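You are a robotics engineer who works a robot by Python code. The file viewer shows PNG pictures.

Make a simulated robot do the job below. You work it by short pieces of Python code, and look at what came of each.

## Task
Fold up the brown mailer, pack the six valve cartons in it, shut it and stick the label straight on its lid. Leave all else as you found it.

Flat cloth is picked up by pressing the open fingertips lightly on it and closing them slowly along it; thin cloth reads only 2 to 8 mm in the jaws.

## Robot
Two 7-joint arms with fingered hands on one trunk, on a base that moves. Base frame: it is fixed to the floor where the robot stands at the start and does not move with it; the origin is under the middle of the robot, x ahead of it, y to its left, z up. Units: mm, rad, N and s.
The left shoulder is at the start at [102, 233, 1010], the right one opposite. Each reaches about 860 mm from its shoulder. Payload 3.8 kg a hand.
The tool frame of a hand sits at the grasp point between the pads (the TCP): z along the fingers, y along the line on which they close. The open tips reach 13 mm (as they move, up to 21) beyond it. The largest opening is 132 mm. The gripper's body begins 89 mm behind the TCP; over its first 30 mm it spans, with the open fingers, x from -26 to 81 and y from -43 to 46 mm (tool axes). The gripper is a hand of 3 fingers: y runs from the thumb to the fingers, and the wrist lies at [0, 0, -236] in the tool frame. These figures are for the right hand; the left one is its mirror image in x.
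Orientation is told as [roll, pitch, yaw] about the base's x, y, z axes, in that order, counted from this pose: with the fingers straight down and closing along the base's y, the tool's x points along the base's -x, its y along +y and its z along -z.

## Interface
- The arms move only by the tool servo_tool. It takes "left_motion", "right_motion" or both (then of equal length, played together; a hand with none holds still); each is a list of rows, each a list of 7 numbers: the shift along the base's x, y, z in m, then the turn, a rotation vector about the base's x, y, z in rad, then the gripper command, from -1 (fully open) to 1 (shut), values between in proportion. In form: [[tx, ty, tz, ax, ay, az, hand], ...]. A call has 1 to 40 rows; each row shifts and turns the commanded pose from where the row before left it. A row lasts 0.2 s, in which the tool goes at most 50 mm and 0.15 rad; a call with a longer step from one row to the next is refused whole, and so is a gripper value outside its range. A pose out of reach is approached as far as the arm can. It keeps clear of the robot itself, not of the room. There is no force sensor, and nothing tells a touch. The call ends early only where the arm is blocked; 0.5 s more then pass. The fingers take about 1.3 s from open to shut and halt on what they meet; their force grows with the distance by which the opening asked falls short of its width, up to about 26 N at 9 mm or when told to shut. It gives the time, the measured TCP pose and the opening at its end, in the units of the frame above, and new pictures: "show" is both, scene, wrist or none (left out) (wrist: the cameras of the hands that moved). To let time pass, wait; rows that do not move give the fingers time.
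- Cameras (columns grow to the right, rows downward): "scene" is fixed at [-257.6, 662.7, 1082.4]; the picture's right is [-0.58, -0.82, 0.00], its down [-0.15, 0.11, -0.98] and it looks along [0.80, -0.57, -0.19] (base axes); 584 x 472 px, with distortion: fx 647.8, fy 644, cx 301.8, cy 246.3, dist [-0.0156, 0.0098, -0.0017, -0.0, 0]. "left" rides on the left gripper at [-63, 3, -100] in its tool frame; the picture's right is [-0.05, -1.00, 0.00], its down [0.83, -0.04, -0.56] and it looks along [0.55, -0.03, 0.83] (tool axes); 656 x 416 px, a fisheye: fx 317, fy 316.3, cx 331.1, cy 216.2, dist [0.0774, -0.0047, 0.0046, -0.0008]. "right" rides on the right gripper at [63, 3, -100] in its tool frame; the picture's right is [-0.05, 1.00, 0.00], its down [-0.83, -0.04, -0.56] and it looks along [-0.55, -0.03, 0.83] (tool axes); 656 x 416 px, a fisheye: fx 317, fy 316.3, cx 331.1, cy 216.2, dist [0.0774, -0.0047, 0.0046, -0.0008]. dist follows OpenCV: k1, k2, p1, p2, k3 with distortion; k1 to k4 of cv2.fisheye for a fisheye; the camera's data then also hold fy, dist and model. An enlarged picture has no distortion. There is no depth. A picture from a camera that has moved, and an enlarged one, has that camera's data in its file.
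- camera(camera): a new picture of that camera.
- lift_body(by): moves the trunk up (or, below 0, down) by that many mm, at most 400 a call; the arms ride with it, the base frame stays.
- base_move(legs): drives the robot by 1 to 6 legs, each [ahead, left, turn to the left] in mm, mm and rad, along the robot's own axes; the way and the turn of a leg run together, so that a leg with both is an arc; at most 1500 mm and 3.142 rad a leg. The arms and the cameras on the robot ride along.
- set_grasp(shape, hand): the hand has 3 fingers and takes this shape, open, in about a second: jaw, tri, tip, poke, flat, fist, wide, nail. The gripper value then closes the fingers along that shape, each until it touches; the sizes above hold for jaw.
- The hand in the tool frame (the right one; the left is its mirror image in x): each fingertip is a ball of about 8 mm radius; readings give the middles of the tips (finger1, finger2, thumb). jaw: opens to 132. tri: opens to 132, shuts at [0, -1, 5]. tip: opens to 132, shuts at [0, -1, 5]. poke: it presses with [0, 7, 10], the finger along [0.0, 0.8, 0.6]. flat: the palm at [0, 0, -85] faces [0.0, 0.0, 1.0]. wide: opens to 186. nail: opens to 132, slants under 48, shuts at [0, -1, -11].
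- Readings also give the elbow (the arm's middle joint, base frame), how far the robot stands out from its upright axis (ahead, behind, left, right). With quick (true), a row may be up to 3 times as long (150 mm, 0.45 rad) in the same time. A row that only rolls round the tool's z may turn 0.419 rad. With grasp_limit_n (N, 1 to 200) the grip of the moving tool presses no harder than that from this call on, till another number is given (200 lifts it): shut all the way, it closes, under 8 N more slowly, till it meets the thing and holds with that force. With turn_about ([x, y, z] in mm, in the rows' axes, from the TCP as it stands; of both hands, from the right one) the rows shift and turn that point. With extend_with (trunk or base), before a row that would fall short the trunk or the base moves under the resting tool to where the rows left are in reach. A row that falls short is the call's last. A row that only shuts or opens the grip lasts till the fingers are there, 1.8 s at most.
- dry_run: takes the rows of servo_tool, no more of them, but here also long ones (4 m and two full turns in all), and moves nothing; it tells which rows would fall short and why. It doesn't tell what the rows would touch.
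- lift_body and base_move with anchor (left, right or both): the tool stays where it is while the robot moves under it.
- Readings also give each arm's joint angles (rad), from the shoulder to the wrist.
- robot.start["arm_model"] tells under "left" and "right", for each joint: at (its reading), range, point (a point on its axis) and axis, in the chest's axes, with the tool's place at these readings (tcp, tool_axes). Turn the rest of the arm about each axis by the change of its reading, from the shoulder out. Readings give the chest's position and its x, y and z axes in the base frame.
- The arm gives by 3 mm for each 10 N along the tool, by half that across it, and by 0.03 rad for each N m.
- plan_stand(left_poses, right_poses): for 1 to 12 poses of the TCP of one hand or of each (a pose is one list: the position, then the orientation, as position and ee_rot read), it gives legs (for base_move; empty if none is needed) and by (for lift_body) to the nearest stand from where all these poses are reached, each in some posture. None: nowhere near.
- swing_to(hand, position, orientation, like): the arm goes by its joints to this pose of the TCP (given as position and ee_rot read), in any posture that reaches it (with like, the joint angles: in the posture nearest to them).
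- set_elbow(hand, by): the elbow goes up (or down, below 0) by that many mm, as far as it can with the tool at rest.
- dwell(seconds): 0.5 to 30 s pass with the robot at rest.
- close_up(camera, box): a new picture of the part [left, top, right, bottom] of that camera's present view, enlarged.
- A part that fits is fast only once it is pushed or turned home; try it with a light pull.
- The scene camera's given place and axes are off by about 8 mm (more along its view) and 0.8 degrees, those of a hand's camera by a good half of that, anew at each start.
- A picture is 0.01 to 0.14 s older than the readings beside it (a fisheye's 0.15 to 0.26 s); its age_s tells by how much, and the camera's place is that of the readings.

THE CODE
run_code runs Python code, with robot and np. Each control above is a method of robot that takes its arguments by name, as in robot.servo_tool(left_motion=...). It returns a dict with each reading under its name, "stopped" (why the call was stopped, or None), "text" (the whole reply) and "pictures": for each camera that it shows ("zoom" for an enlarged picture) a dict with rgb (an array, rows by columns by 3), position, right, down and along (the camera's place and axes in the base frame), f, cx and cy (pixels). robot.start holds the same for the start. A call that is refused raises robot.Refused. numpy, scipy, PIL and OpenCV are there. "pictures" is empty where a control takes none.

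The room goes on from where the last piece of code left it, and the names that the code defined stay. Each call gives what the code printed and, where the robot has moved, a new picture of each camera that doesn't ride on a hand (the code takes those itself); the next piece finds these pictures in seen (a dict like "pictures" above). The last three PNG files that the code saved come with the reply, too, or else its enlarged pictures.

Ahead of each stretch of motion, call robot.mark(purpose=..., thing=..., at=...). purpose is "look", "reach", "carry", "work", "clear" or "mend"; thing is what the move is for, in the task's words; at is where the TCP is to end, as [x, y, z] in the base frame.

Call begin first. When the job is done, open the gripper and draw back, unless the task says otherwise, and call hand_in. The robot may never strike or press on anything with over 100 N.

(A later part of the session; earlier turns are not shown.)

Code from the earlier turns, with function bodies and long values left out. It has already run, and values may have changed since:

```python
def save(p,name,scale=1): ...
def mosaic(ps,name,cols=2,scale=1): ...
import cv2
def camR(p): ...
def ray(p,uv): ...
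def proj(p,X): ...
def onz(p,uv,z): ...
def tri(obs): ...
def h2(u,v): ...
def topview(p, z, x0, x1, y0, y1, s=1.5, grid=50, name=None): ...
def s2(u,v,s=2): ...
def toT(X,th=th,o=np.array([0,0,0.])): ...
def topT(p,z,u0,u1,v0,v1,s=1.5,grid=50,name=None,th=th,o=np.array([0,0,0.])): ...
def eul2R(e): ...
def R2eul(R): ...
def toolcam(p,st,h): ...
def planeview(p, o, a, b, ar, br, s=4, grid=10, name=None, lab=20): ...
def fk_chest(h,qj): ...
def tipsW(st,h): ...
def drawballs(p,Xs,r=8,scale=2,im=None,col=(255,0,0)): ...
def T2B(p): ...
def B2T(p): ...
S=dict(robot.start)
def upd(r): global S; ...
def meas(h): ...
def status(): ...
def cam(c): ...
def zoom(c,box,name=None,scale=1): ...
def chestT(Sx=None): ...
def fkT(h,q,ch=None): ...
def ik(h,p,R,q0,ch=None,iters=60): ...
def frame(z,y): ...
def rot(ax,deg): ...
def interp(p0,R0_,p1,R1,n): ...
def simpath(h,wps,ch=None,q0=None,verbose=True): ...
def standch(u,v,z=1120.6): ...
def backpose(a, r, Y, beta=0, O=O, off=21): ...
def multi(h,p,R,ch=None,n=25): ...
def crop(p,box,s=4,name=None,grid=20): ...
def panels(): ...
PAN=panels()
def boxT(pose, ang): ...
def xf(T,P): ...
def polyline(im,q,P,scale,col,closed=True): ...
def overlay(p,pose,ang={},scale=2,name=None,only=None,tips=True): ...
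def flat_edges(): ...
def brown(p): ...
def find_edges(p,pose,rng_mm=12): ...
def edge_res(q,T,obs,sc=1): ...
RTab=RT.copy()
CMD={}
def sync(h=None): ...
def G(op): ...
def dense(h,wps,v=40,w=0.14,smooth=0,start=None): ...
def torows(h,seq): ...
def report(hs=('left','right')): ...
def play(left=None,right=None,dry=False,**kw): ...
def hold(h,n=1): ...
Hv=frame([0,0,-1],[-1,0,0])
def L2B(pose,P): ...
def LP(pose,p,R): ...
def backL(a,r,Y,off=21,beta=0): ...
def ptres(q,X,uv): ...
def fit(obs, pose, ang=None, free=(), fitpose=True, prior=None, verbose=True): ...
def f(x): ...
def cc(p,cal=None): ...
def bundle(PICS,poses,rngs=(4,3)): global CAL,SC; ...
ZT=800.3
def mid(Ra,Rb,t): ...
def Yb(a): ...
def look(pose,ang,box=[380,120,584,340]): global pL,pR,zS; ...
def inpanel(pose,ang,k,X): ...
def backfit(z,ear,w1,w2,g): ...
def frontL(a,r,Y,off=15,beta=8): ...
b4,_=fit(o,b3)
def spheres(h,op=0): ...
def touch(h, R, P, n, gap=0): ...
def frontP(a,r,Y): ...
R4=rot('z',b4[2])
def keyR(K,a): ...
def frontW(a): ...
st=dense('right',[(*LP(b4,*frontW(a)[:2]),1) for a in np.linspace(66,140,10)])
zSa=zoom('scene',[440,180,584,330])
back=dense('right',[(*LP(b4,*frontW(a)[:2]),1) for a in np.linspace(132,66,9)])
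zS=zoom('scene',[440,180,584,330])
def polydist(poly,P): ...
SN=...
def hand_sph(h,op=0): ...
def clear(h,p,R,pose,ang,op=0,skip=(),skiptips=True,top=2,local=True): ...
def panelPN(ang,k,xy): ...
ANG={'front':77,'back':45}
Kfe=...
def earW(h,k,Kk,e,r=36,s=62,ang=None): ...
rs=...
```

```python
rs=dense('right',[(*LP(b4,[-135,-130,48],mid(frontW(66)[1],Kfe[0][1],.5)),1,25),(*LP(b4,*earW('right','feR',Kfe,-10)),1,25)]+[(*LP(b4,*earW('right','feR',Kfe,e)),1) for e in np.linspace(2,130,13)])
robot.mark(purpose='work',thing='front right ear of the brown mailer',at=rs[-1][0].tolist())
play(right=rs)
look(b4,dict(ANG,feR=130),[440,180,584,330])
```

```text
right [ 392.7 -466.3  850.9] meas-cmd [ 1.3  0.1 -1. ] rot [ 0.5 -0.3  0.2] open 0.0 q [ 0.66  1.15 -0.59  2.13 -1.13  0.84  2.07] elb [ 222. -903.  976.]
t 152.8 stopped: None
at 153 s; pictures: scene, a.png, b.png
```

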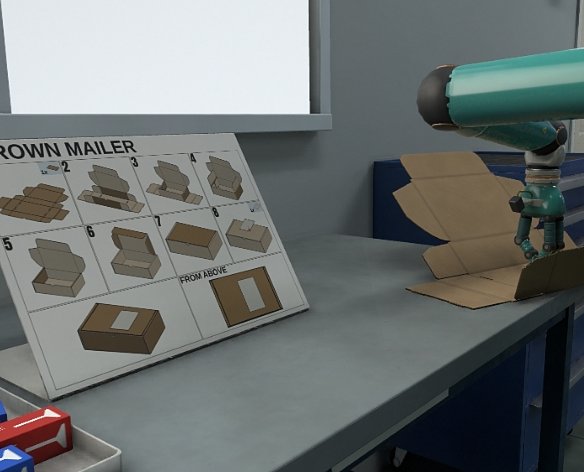

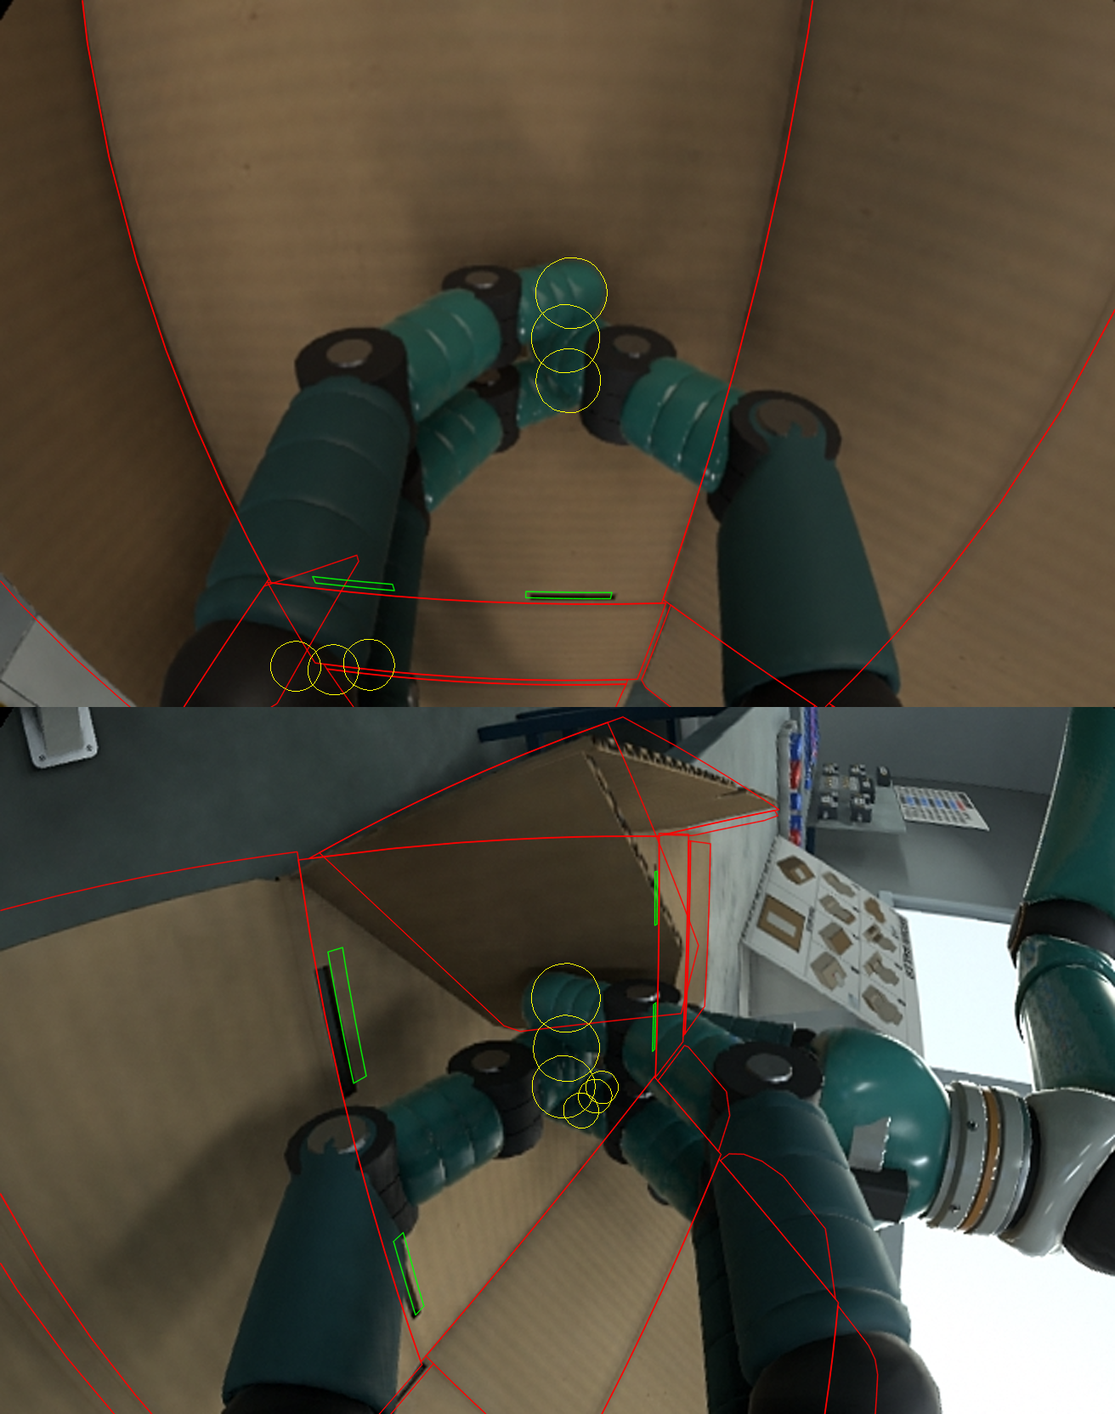

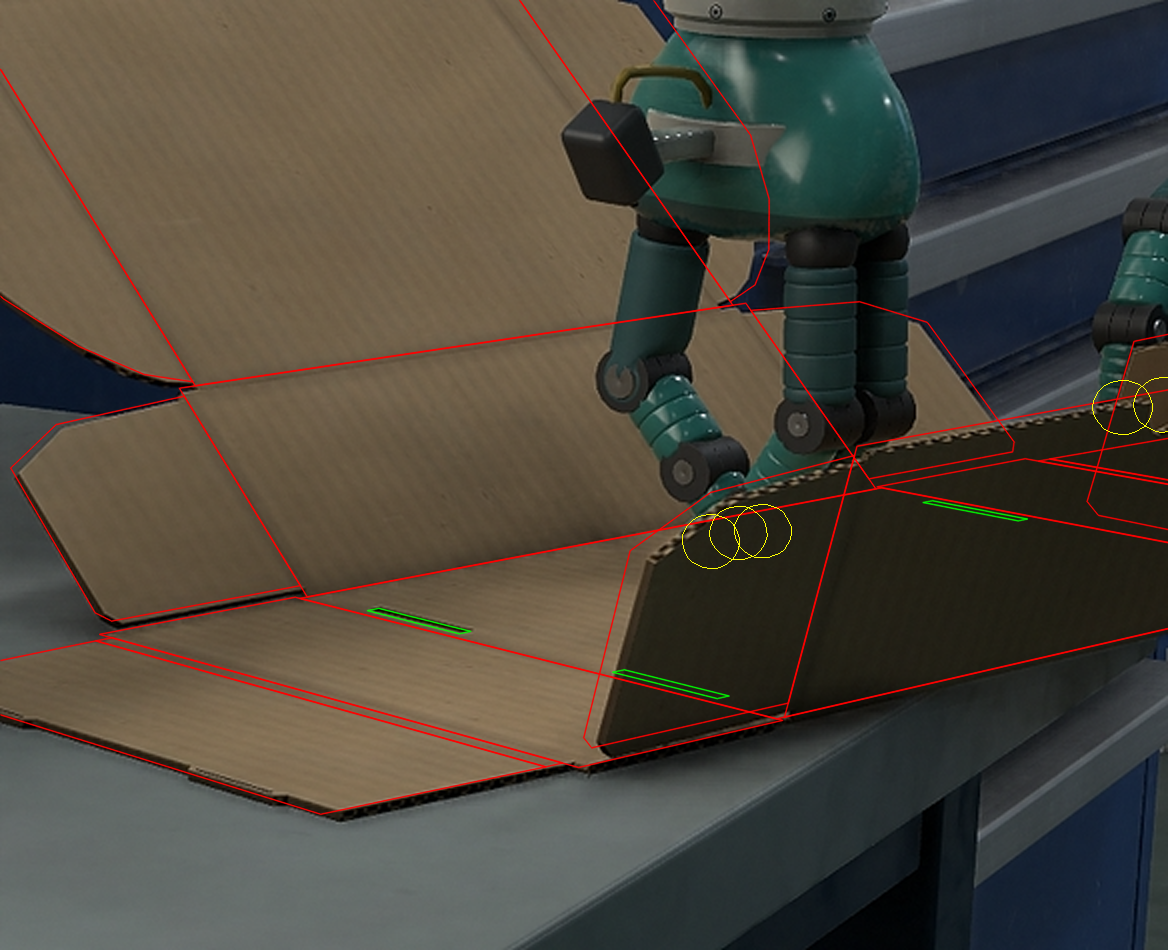

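```python
Kfe=Kfe[:2]+[(130,CMD['right'][1]*0+R4.T@CMD['right'][1]),(160,frame([-0.42,0.76,-0.5],[-0.2,0.4,0.9]))]
for e in(140,150,158):
    p,R=earW('right','feR',Kfe,e);print(e,p.round(),clear('right',p,R,b4,dict(ANG,feR=e),skiptips=('feR',),top=3))
play(right=dense('right',[(*LP(b4,*earW('right','feR',Kfe,e)),1) for e in (137,144,151,157)]))
pRa=cam('right');zSa=zoom('scene',[440,180,584,330])
overlay(pRa,b4,dict(ANG,feR=157),scale=1.8,name='a.png');overlay(zSa,b4,dict(ANG,feR=157),scale=1.5,name='b.png');
```

```text
140 [-39. -94.  47.] [(10, 'feR', 'dip1'), (21, 'outR', 'pipT'), (25, 'base', 'pipT')]
150 [-45. -86.  46.] [(10, 'feR', 'dip1'), (20, 'outR', 'pipT'), (21, 'base', 'pipT')]
158 [-51. -80.  45.] [(9, 'feR', 'dip1'), (20, 'base', 'pipT'), (20, 'outR', 'pipT')]
right [ 377.2 -443.   846.6] meas-cmd [ 0.9 -0.3 -1.5] rot [ 0.  -0.  -0.2] open 0.0 q [ 0.87  1.02 -0.7   2.   -1.12  1.12  1.94] elb [ 273. -863.  963.]
t 156.1 stopped: None
at 156 s; pictures: scene, a.png, b.png
```

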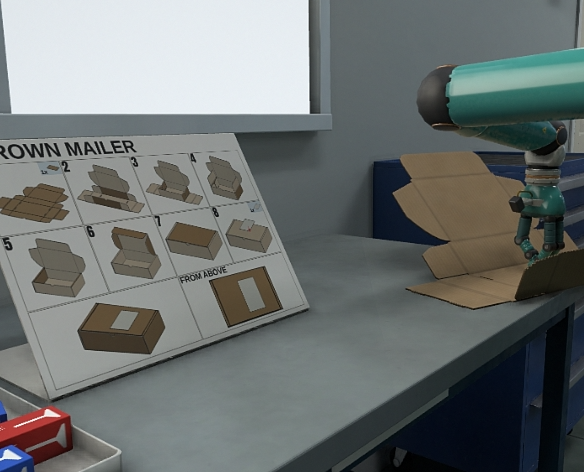

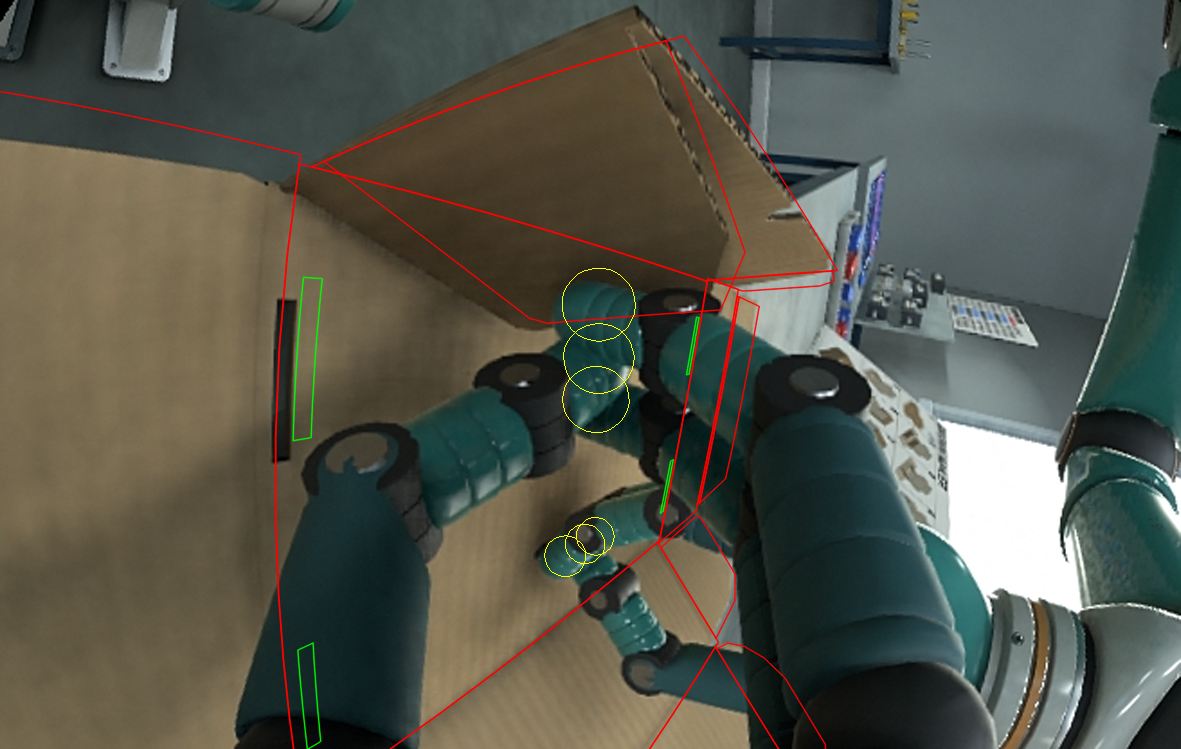

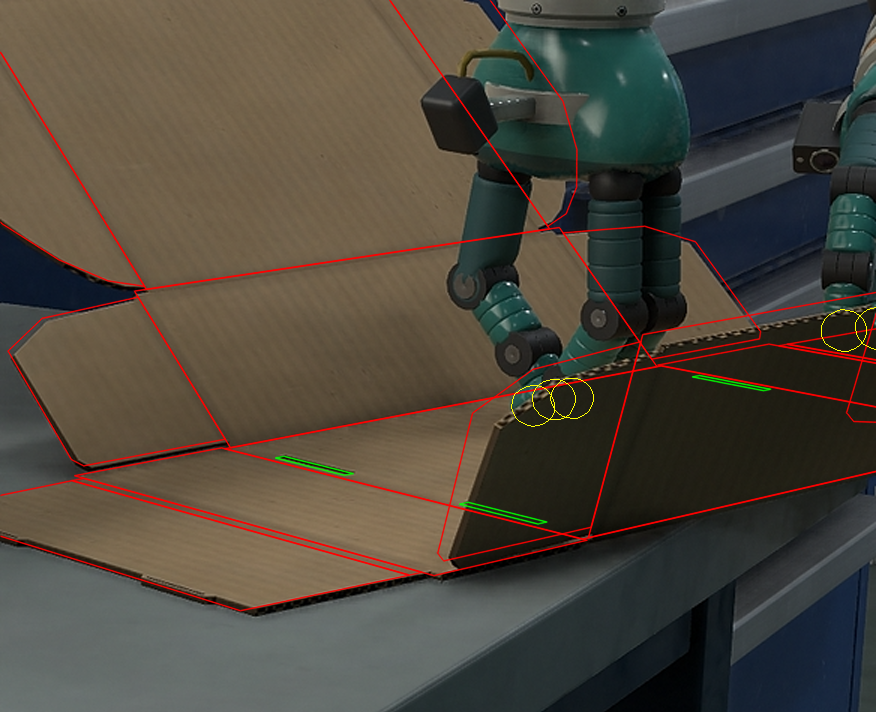

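```python
o=[(pRa,'base',(-43.6,-124.4),s2(284,380,1.8)),(pRa,'base',(-84,-128),s2(284,187,1.8)),(pRa,'feR',(-152.5,-181),s2(727,236,1.8)),(pRa,'feR',(-86.5,-202),s2(520,327,1.8)),(pRa,'front',(-158,-128),s2(636,8,1.8)),(pRa,'front',(-158,128),s2(828,250,1.8))]
fit(o[:5],b4,{'front':68,'feR':150},('front','feR'),prior=0.1)
upd(robot.dwell(seconds=12))
Kb=[(0,Kfe[1][1]),(60,Kfe[1][1]),(160,Kfe[-1][1])]
play(right=dense('right',[(*LP(b4,*earW('right','feR',Kb,e)),1) for e in np.linspace(146,55,8)]))
look(b4,dict(ANG,feR=80),[440,180,584,330])
```

```text
pose [ 429.  -367.7    0.2  803.3] {'front': 72.8, 'feR': 155.8} res [-0.1  1.4 -1.2 -1.1  2.2  0.4  0.5 -0.2  1.2 -0.3]
right [ 372.3 -541.   849. ] meas-cmd [ 0.6 -0.2  0.4] rot [ 0.1 -0.1  0.1] open 0.0 q [ 0.12  1.4  -0.3   2.35 -1.12  0.44  1.93] elb [ 115. -947. 1041.]
t 172.4 stopped: None
at 172 s; pictures: scene, a.png, b.png
```

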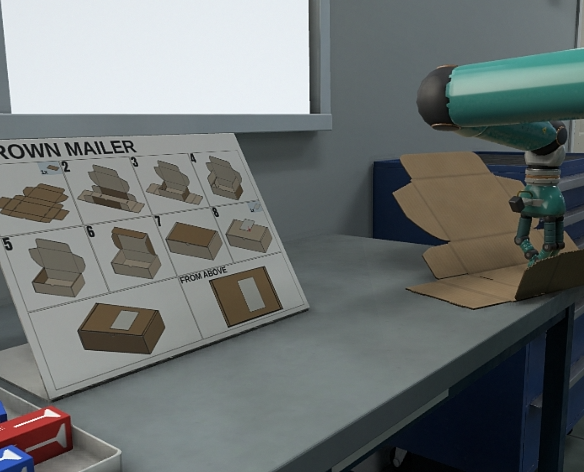

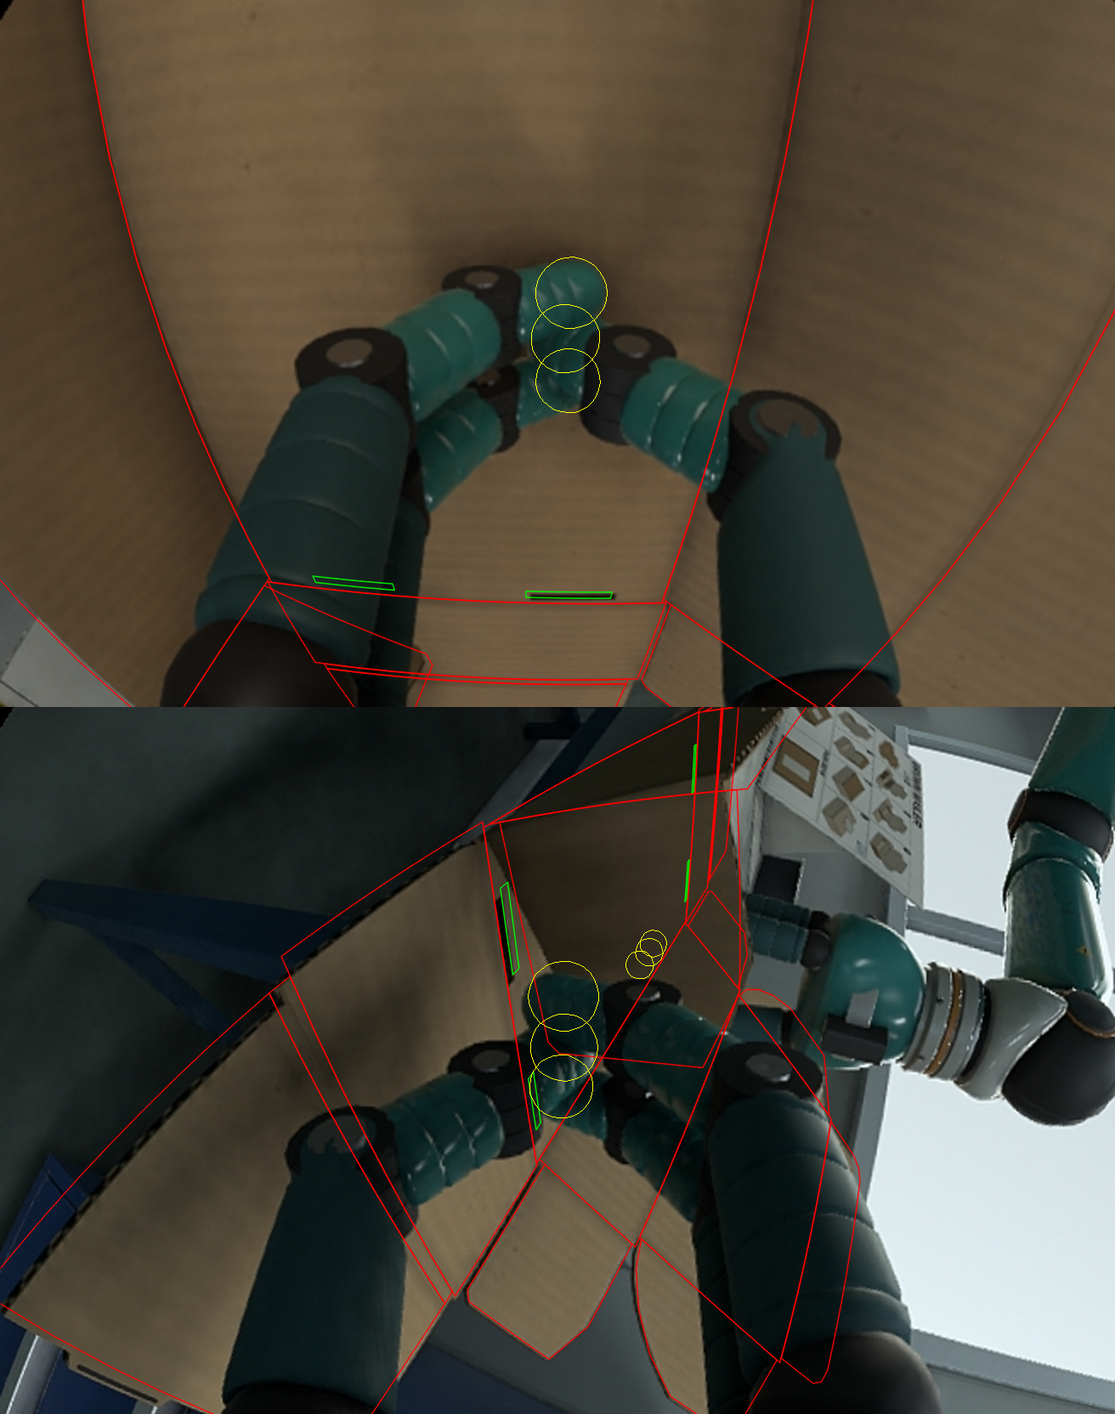

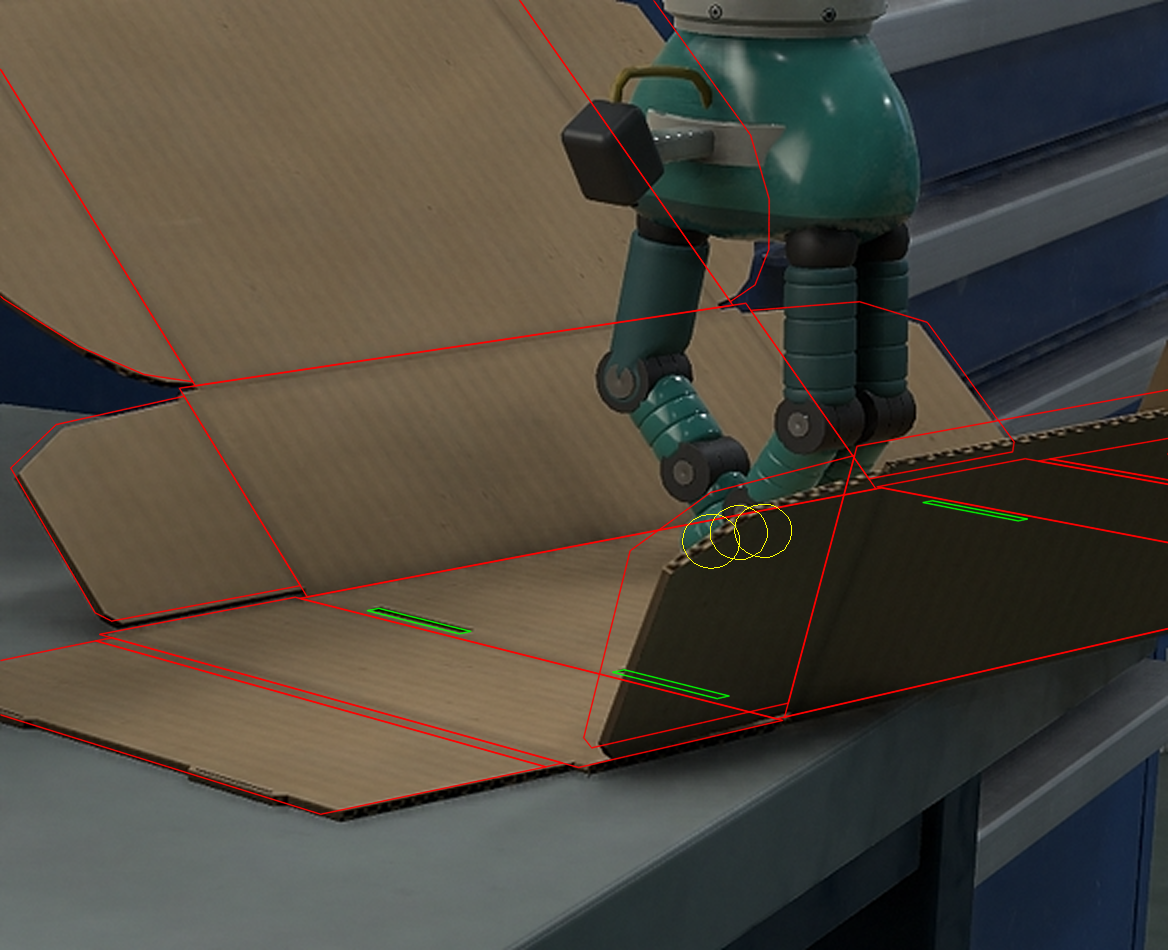

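```python
ANG={'front':68,'back':45,'feR':88}
b5=b4.copy();b5[0]-=1.5;b5[1]-=1
def backP(a,r,Y):
    Ra=rot('y',-a);return np.array([82.5,Y,0])+Ra@[1,0,0]*r,Ra@[0,0,-1]
def backW(a):
    beta=np.interp(a,[45,75,110,140],[2,9,11,18]);R=backL(min(a,a-np.interp(a,[110,140],[0,10])),60,0,beta=beta)[1]
    P,n=backP(a,64,np.interp(a,[65,105],[-108,-45]));return touch('right',R,P,n,1.0)[0],R
for a in(38,50,65,80,95,110,125,137):
    p,R=backW(a);print(a,p.round(),clear('right',p,R,b5,dict(ANG,back=max(a,45)),skiptips=('back',),top=3))
Hf=rot('y',1.8)@rot('x',-20)@Hv
pF=np.array([-5,238,12.])
print('H',clear('left',pF,Hf,b5,dict(ANG,back=137),op=96,skiptips=('inL','topL'),top=4))
s_,n_=hand_sph('left',96);print((s_[:3,:3]@Hf.T+pF).round(1))
Rc=R4.T@CMD['right'][1];Rw=backW(38)[1]
wp=[([-15,-222,68],mid(Rc,Rw,.25)),([90,-232,72],mid(Rc,Rw,.65)),([150,-222,38],Rw),(backW(36)[0],Rw)]
rs=dense('right',[(*LP(b5,p,R),1) for p,R in wp],v=35,smooth=1)
print([clear('right',p,R,b5,ANG,skiptips=False,top=1,local=False)[0] for p,R,g in rs])
c=CMD['left'];R5=rot('z',b5[2])
ls=dense('left',[(c[0]+[-2,8,28],None,1,15),(L2B(b5,[0,150,45]),R5@mid(Hv,Hf,.6),G(60),30),(L2B(b5,pF+[0,0,14]),R5@Hf,G(96),25)],smooth=1)
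ls+=[ls[-1]]*2;ls+=dense('left',[(L2B(b5,pF+[0,0,-9]),None,None,8)],start=ls[-1])
print([clear('left',p,R,b5,ANG,op=66*(1-g),skiptips=False,top=1,local=False)[0] for p,R,g in ls])
st=dense('right',[(*LP(b5,*backW(a)),1) for a in np.linspace(43,136,14)],start=rs[-1])
play(left=ls,right=rs+st,dry=True)
```

```text
38 [ 146. -111.   24.] [(1, 'beR', 'palmF'), (3, 'back', 'dip2'), (12, 'lid', 'tip2')]
50 [ 140. -111.   37.] [(-2, 'back', 'dip2'), (-2, 'beR', 'dip2'), (6, 'lid', 'tip2')]
65 [ 128. -111.   50.] [(-1, 'back', 'dip2'), (-1, 'beR', 'dip2'), (6, 'lid', 'tip2')]
80 [114. -88.  60.] [(0, 'back', 'dip2'), (3, 'beR', 'dip2+'), (6, 'lid', 'tip2')]
95 [ 97. -64.  67.] [(0, 'back', 'dip2'), (6, 'lid', 'tip2'), (8, 'beR', 'pip2+')]
110 [ 80. -48.  68.] [(1, 'back', 'dip2'), (6, 'lid', 'tip2'), (10, 'beR', 'palmF')]
125 [ 62. -48.  65.] [(1, 'back', 'dip2'), (5, 'lid', 'tip2'), (13, 'beR', 'pip2+')]
137 [ 49. -48.  59.] [(0, 'back', 'dip2'), (4, 'lid', 'tip2'), (15, 'beR', 'pip2+')]
H [(1, 'table', 'tip1'), (15, 'outL', 'tip2'), (18, 'inL', 'dip1'), (24, 'feL', 'tip2')]
[[-61.6 247.7   5.4]
 [-61.4 225.2  13.6]
 [ 52.3 236.8   6.9]]
[(22, 'inR', 'pipT'), (27, 'inR', 'pipT'), (33, 'inR', 'pipT'), (38, 'inR', 'pipT'), (41, 'inR', 'pipT'), (40, 'inR', 'cam'), (36, 'inR', 'cam'), (34, 'inR', 'cam'), (33, 'inR', 'cam'), (33, 'inR', 'cam'), (32, 'inR', 'cam'), (26, 'beR', 'tip1'), (16, 'beR', 'tip1'), (9, 'beR', 'tip1'), (9, 'beR', 'tip1'), (12, 'beR', 'tip2'), (8, 'beR', 'tip2'), (0, 'beR', 'dip2'), (0, 'beR', 'dip2+'), (1, 'beR', 'pip2'), (3, 'beR', 'palmF')]
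[(7, 'base', 'tip1'), (18, 'base', 'tip1'), (23, 'base', 'tip1'), (25, 'base', 'tip1'), (27, 'base', 'tip1'), (29, 'base', 'tip1'), (30, 'outL', 'tip1'), (27, 'outL', 'tip1'), (22, 'outL', 'tip1'), (17, 'inL', 'tip1'), (12, 'inL', 'tip1'), (12, 'inL', 'tip1'), (12, 'inL', 'tip1'), (5, 'inL', 'tip1'), (-3, 'inL', 'tip1'), (-9, 'inL', 'tipT')]
35 rows; dry: every row is in reach
left fingertips at the last pose, as now bent (base frame): [[440.0, -119.0, 800.0], [439.0, -141.0, 808.0], [439.0, -129.0, 805.0]]
right fingertips at the last pose, as now bent (base frame): [[487.0, -411.0, 868.0], [469.0, -417.0, 854.0], [478.0, -416.0, 861.0]]
at 175 s; pictures: scene
```

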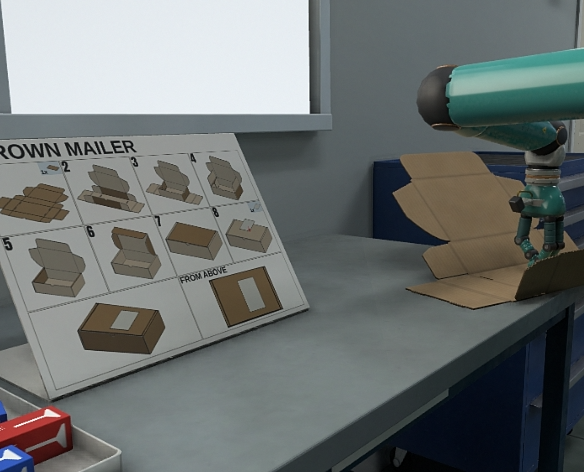

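```python
wp=[([-15,-222,68],mid(Rc,Rw,.25)),([90,-234,70],mid(Rc,Rw,.65)),([158,-224,30],Rw),(backW(33)[0],Rw)]
rs=dense('right',[(*LP(b5,p,R),1) for p,R in wp],v=35,smooth=1)
robot.mark(purpose='reach',thing='back wall of the brown mailer',at=rs[-1][0].tolist())
play(left=ls,right=rs)
print(tipsW(S,'left'))
look(b5,ANG,[380,150,584,340])
```

```text
left [ 438.7 -129.7  818.8] meas-cmd [ 1.3 -1.6 12.5] rot [0.4 0.1 0.1] open 97.3 q [ 1.41  1.59 -1.33  2.08 -1.32  0.99  0.66] elb [ 247.  138. 1152.]
right [ 573.8 -484.2  820.5] meas-cmd [ 2.5  1.  -1.3] rot [-0.2  0.1  0.4] open 0.0 q [ 0.79  0.44 -0.06  1.11 -1.1   1.46 -0.72] elb [ 270. -733.  858.]
t 179.9 stopped: None
[[ 381.674 -117.645  811.674]
 [ 382.329 -138.964  819.297]
 [ 496.507 -134.005  813.474]]
at 180 s; pictures: scene, a.png, b.png
```

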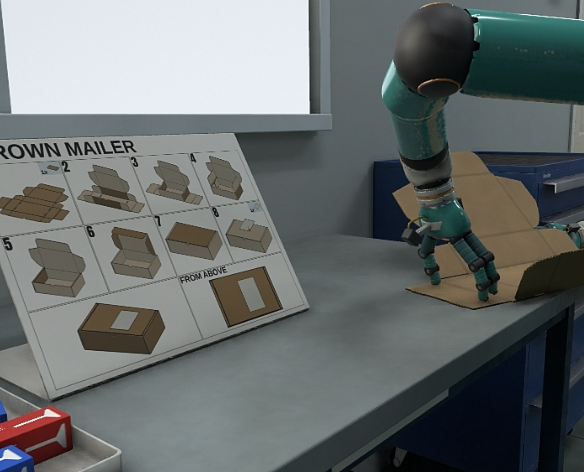

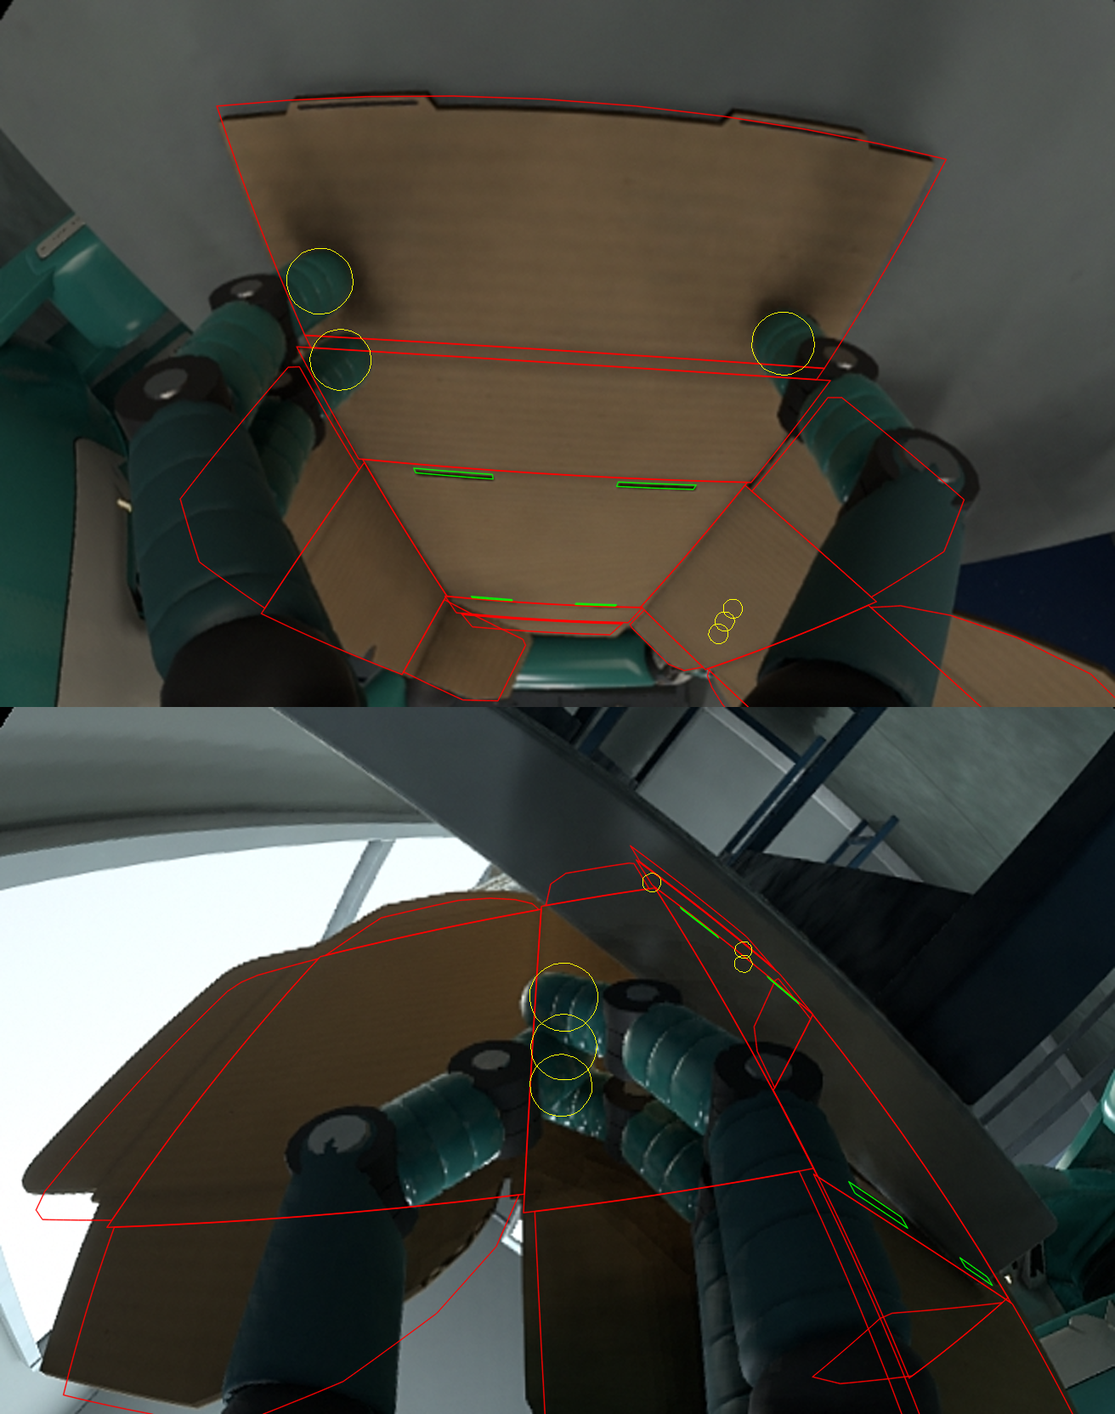

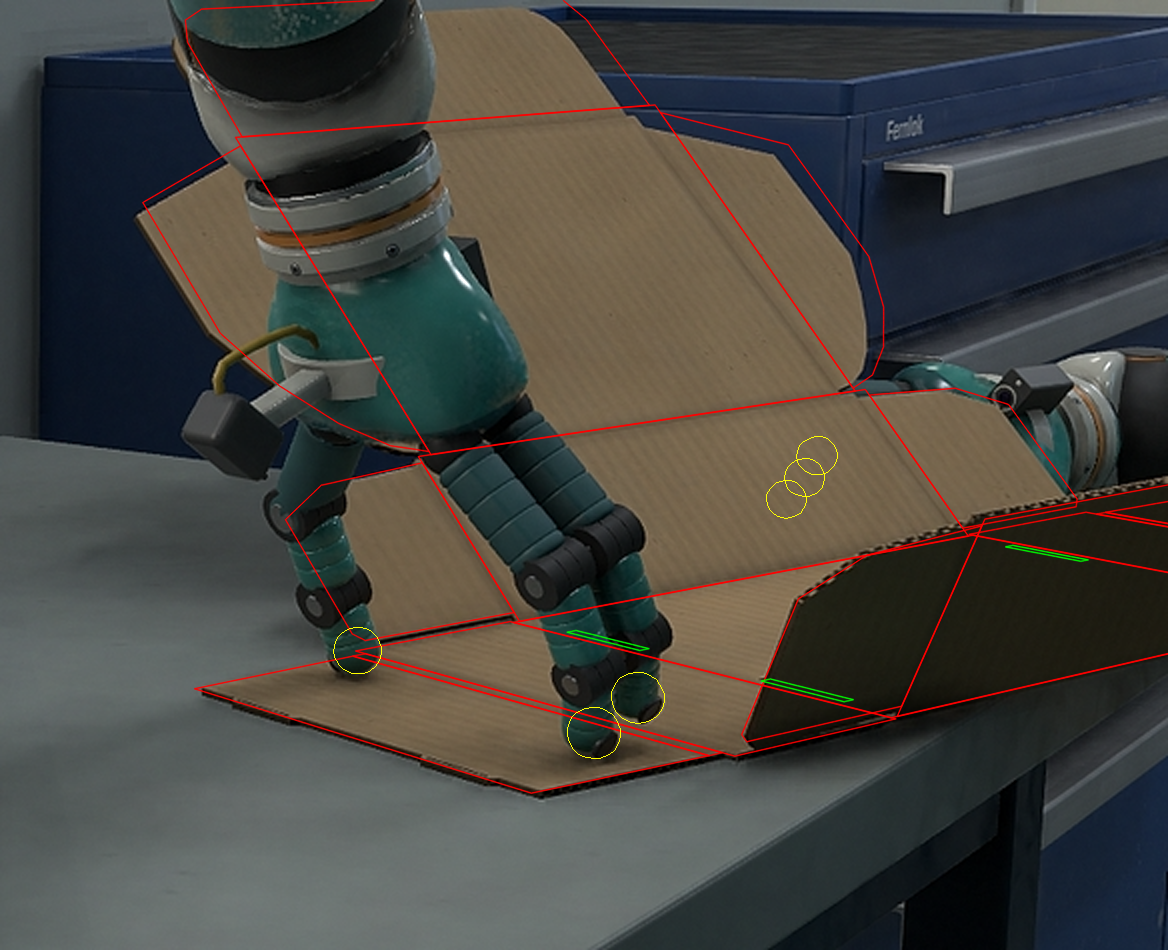

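```python
st=dense('right',[(*LP(b5,*backW(a)),1) for a in np.linspace(41,135,15)])
robot.mark(purpose='work',thing='back wall of the brown mailer',at=st[-1][0].tolist())
play(right=st)
look(b5,dict(ANG,back=133),[380,150,584,340])
```

```text
right [ 480.2 -416.4  863.2] meas-cmd [ 1.9  0.5 -0.7] rot [ 0.2 -0.3 -0.3] open 0.0 q [ 0.7   0.38 -0.09  1.62 -1.37  1.5  -1.86] elb [ 243. -724.  834.]
t 183.6 stopped: None
at 184 s; pictures: scene, a.png, b.png
```

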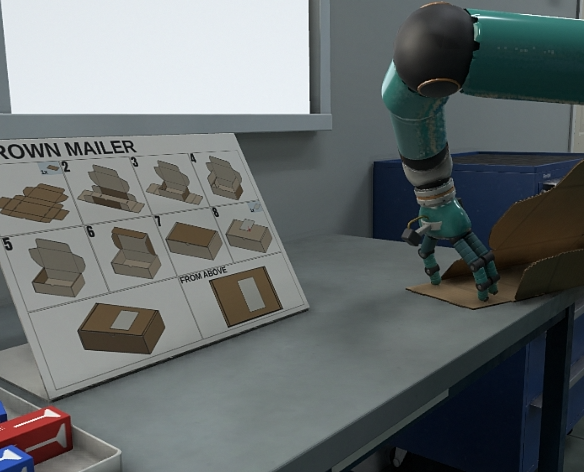

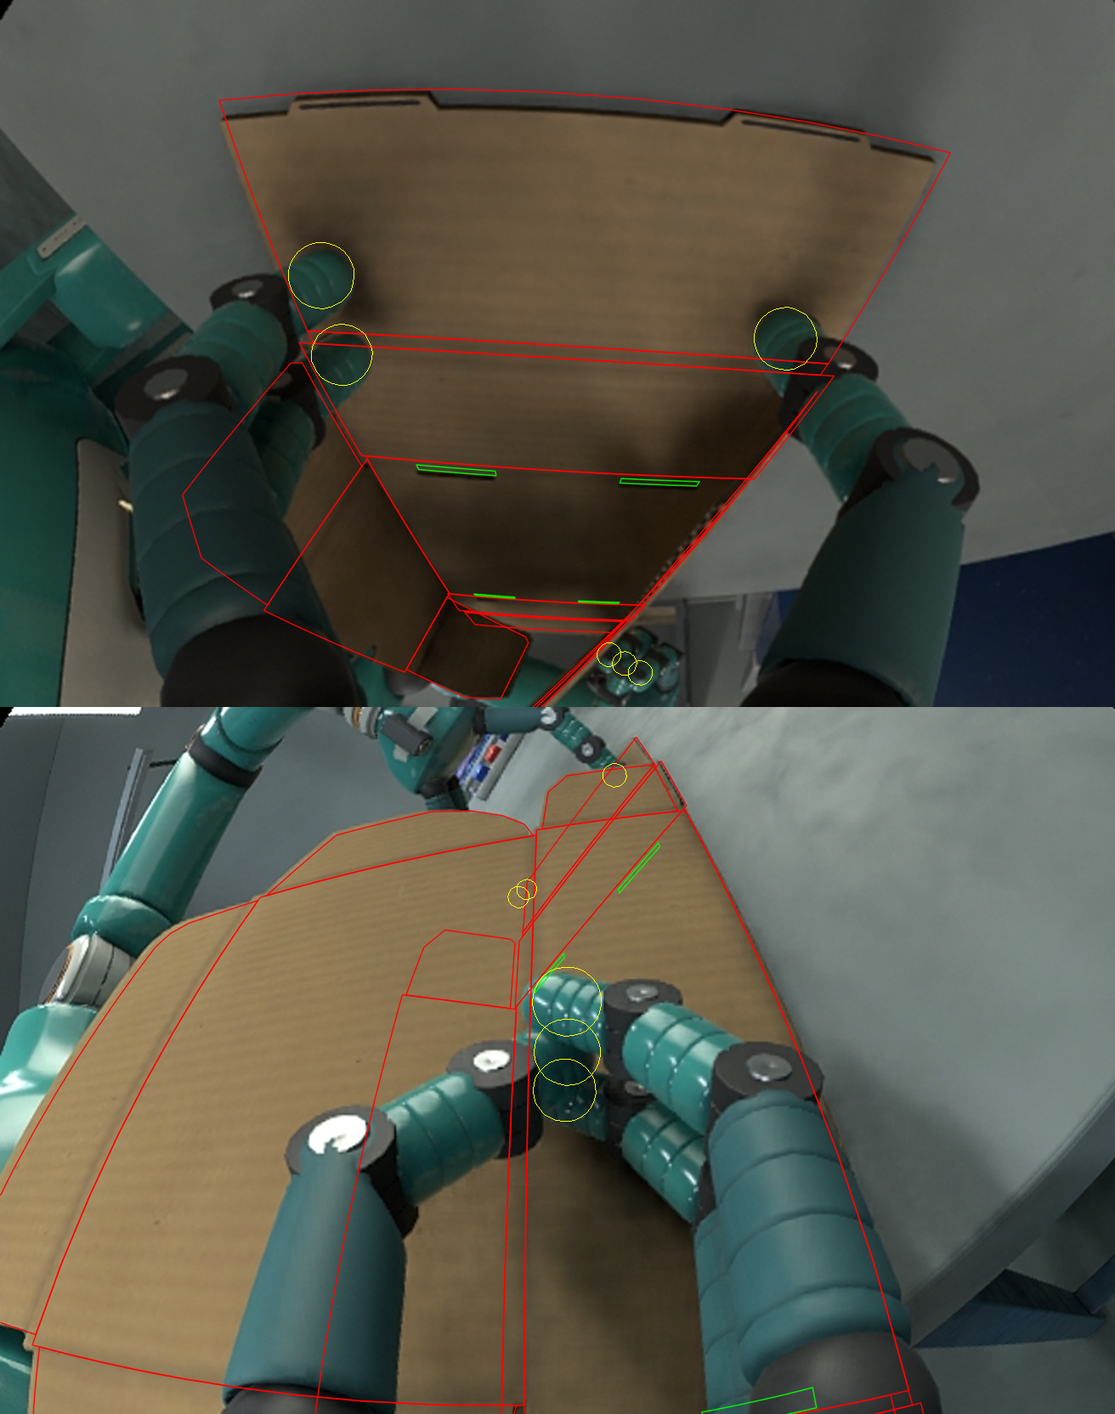

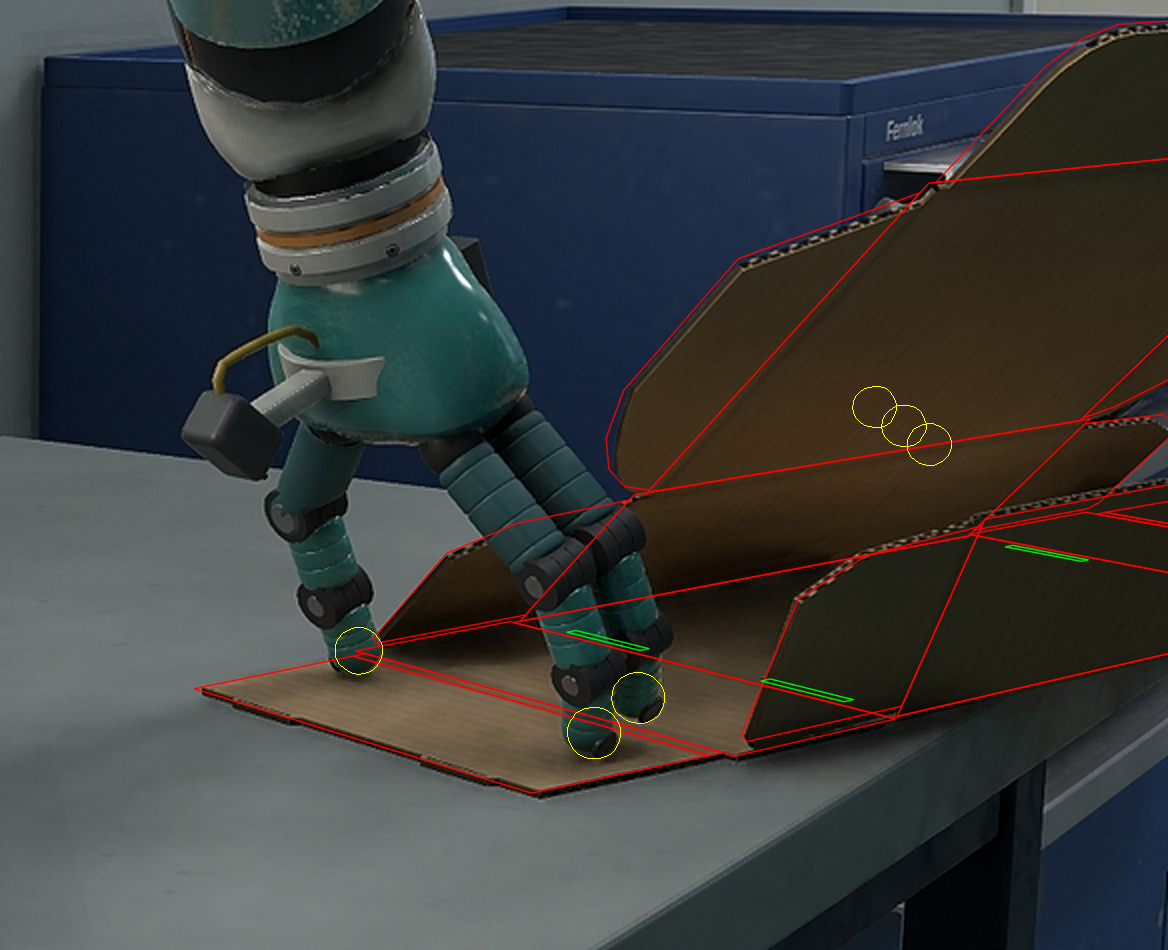

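```python
play(right=dense('right',[(*LP(b5,*backW(139)),1)]))
zSa=zoom('scene',[380,150,584,340])
upd(robot.dwell(seconds=25));report()
play(right=dense('right',[(*LP(b5,*backW(a)),1) for a in np.linspace(132,56,12)]))
look(b5,dict(ANG,back=70),[380,150,584,340]);overlay(zSa,b5,dict(ANG,back=137),scale=1.5,name='c.png');
```

```text
right [ 478.4 -416.1  861.5] meas-cmd [ 4.3  0.6 -0. ] rot [ 0.3 -0.2 -0.1] open 0.0 q [ 0.7   0.39 -0.09  1.64 -1.38  1.51 -1.88] elb [ 244. -725.  834.]
t 186.4 stopped: None
left [ 438.2 -129.9  818.7] meas-cmd [ 0.8 -1.8 12.4] rot [ 0.3  0.3 -0.1] open 96.3 q [ 1.41  1.59 -1.34  2.08 -1.32  0.99  0.65] elb [ 249.  140. 1150.]
right [ 475.9 -415.2  861.7] meas-cmd [1.8 1.5 0.2] rot [ 0.2 -0.  -0.1] open 0.0 q [ 0.7   0.39 -0.09  1.64 -1.38  1.51 -1.88] elb [ 239. -723.  834.]
t 211.4 stopped: None
right [ 561.4 -485.   846.3] meas-cmd [ 2.4 -0.5  0.5] rot [ 0.  -0.1  0.2] open 0.0 q [ 0.78  0.44 -0.01  1.19 -1.12  1.5  -0.95] elb [ 266. -735.  853.]
t 214.5 stopped: None
at 215 s; pictures: scene, a.png, b.png, c.png
```

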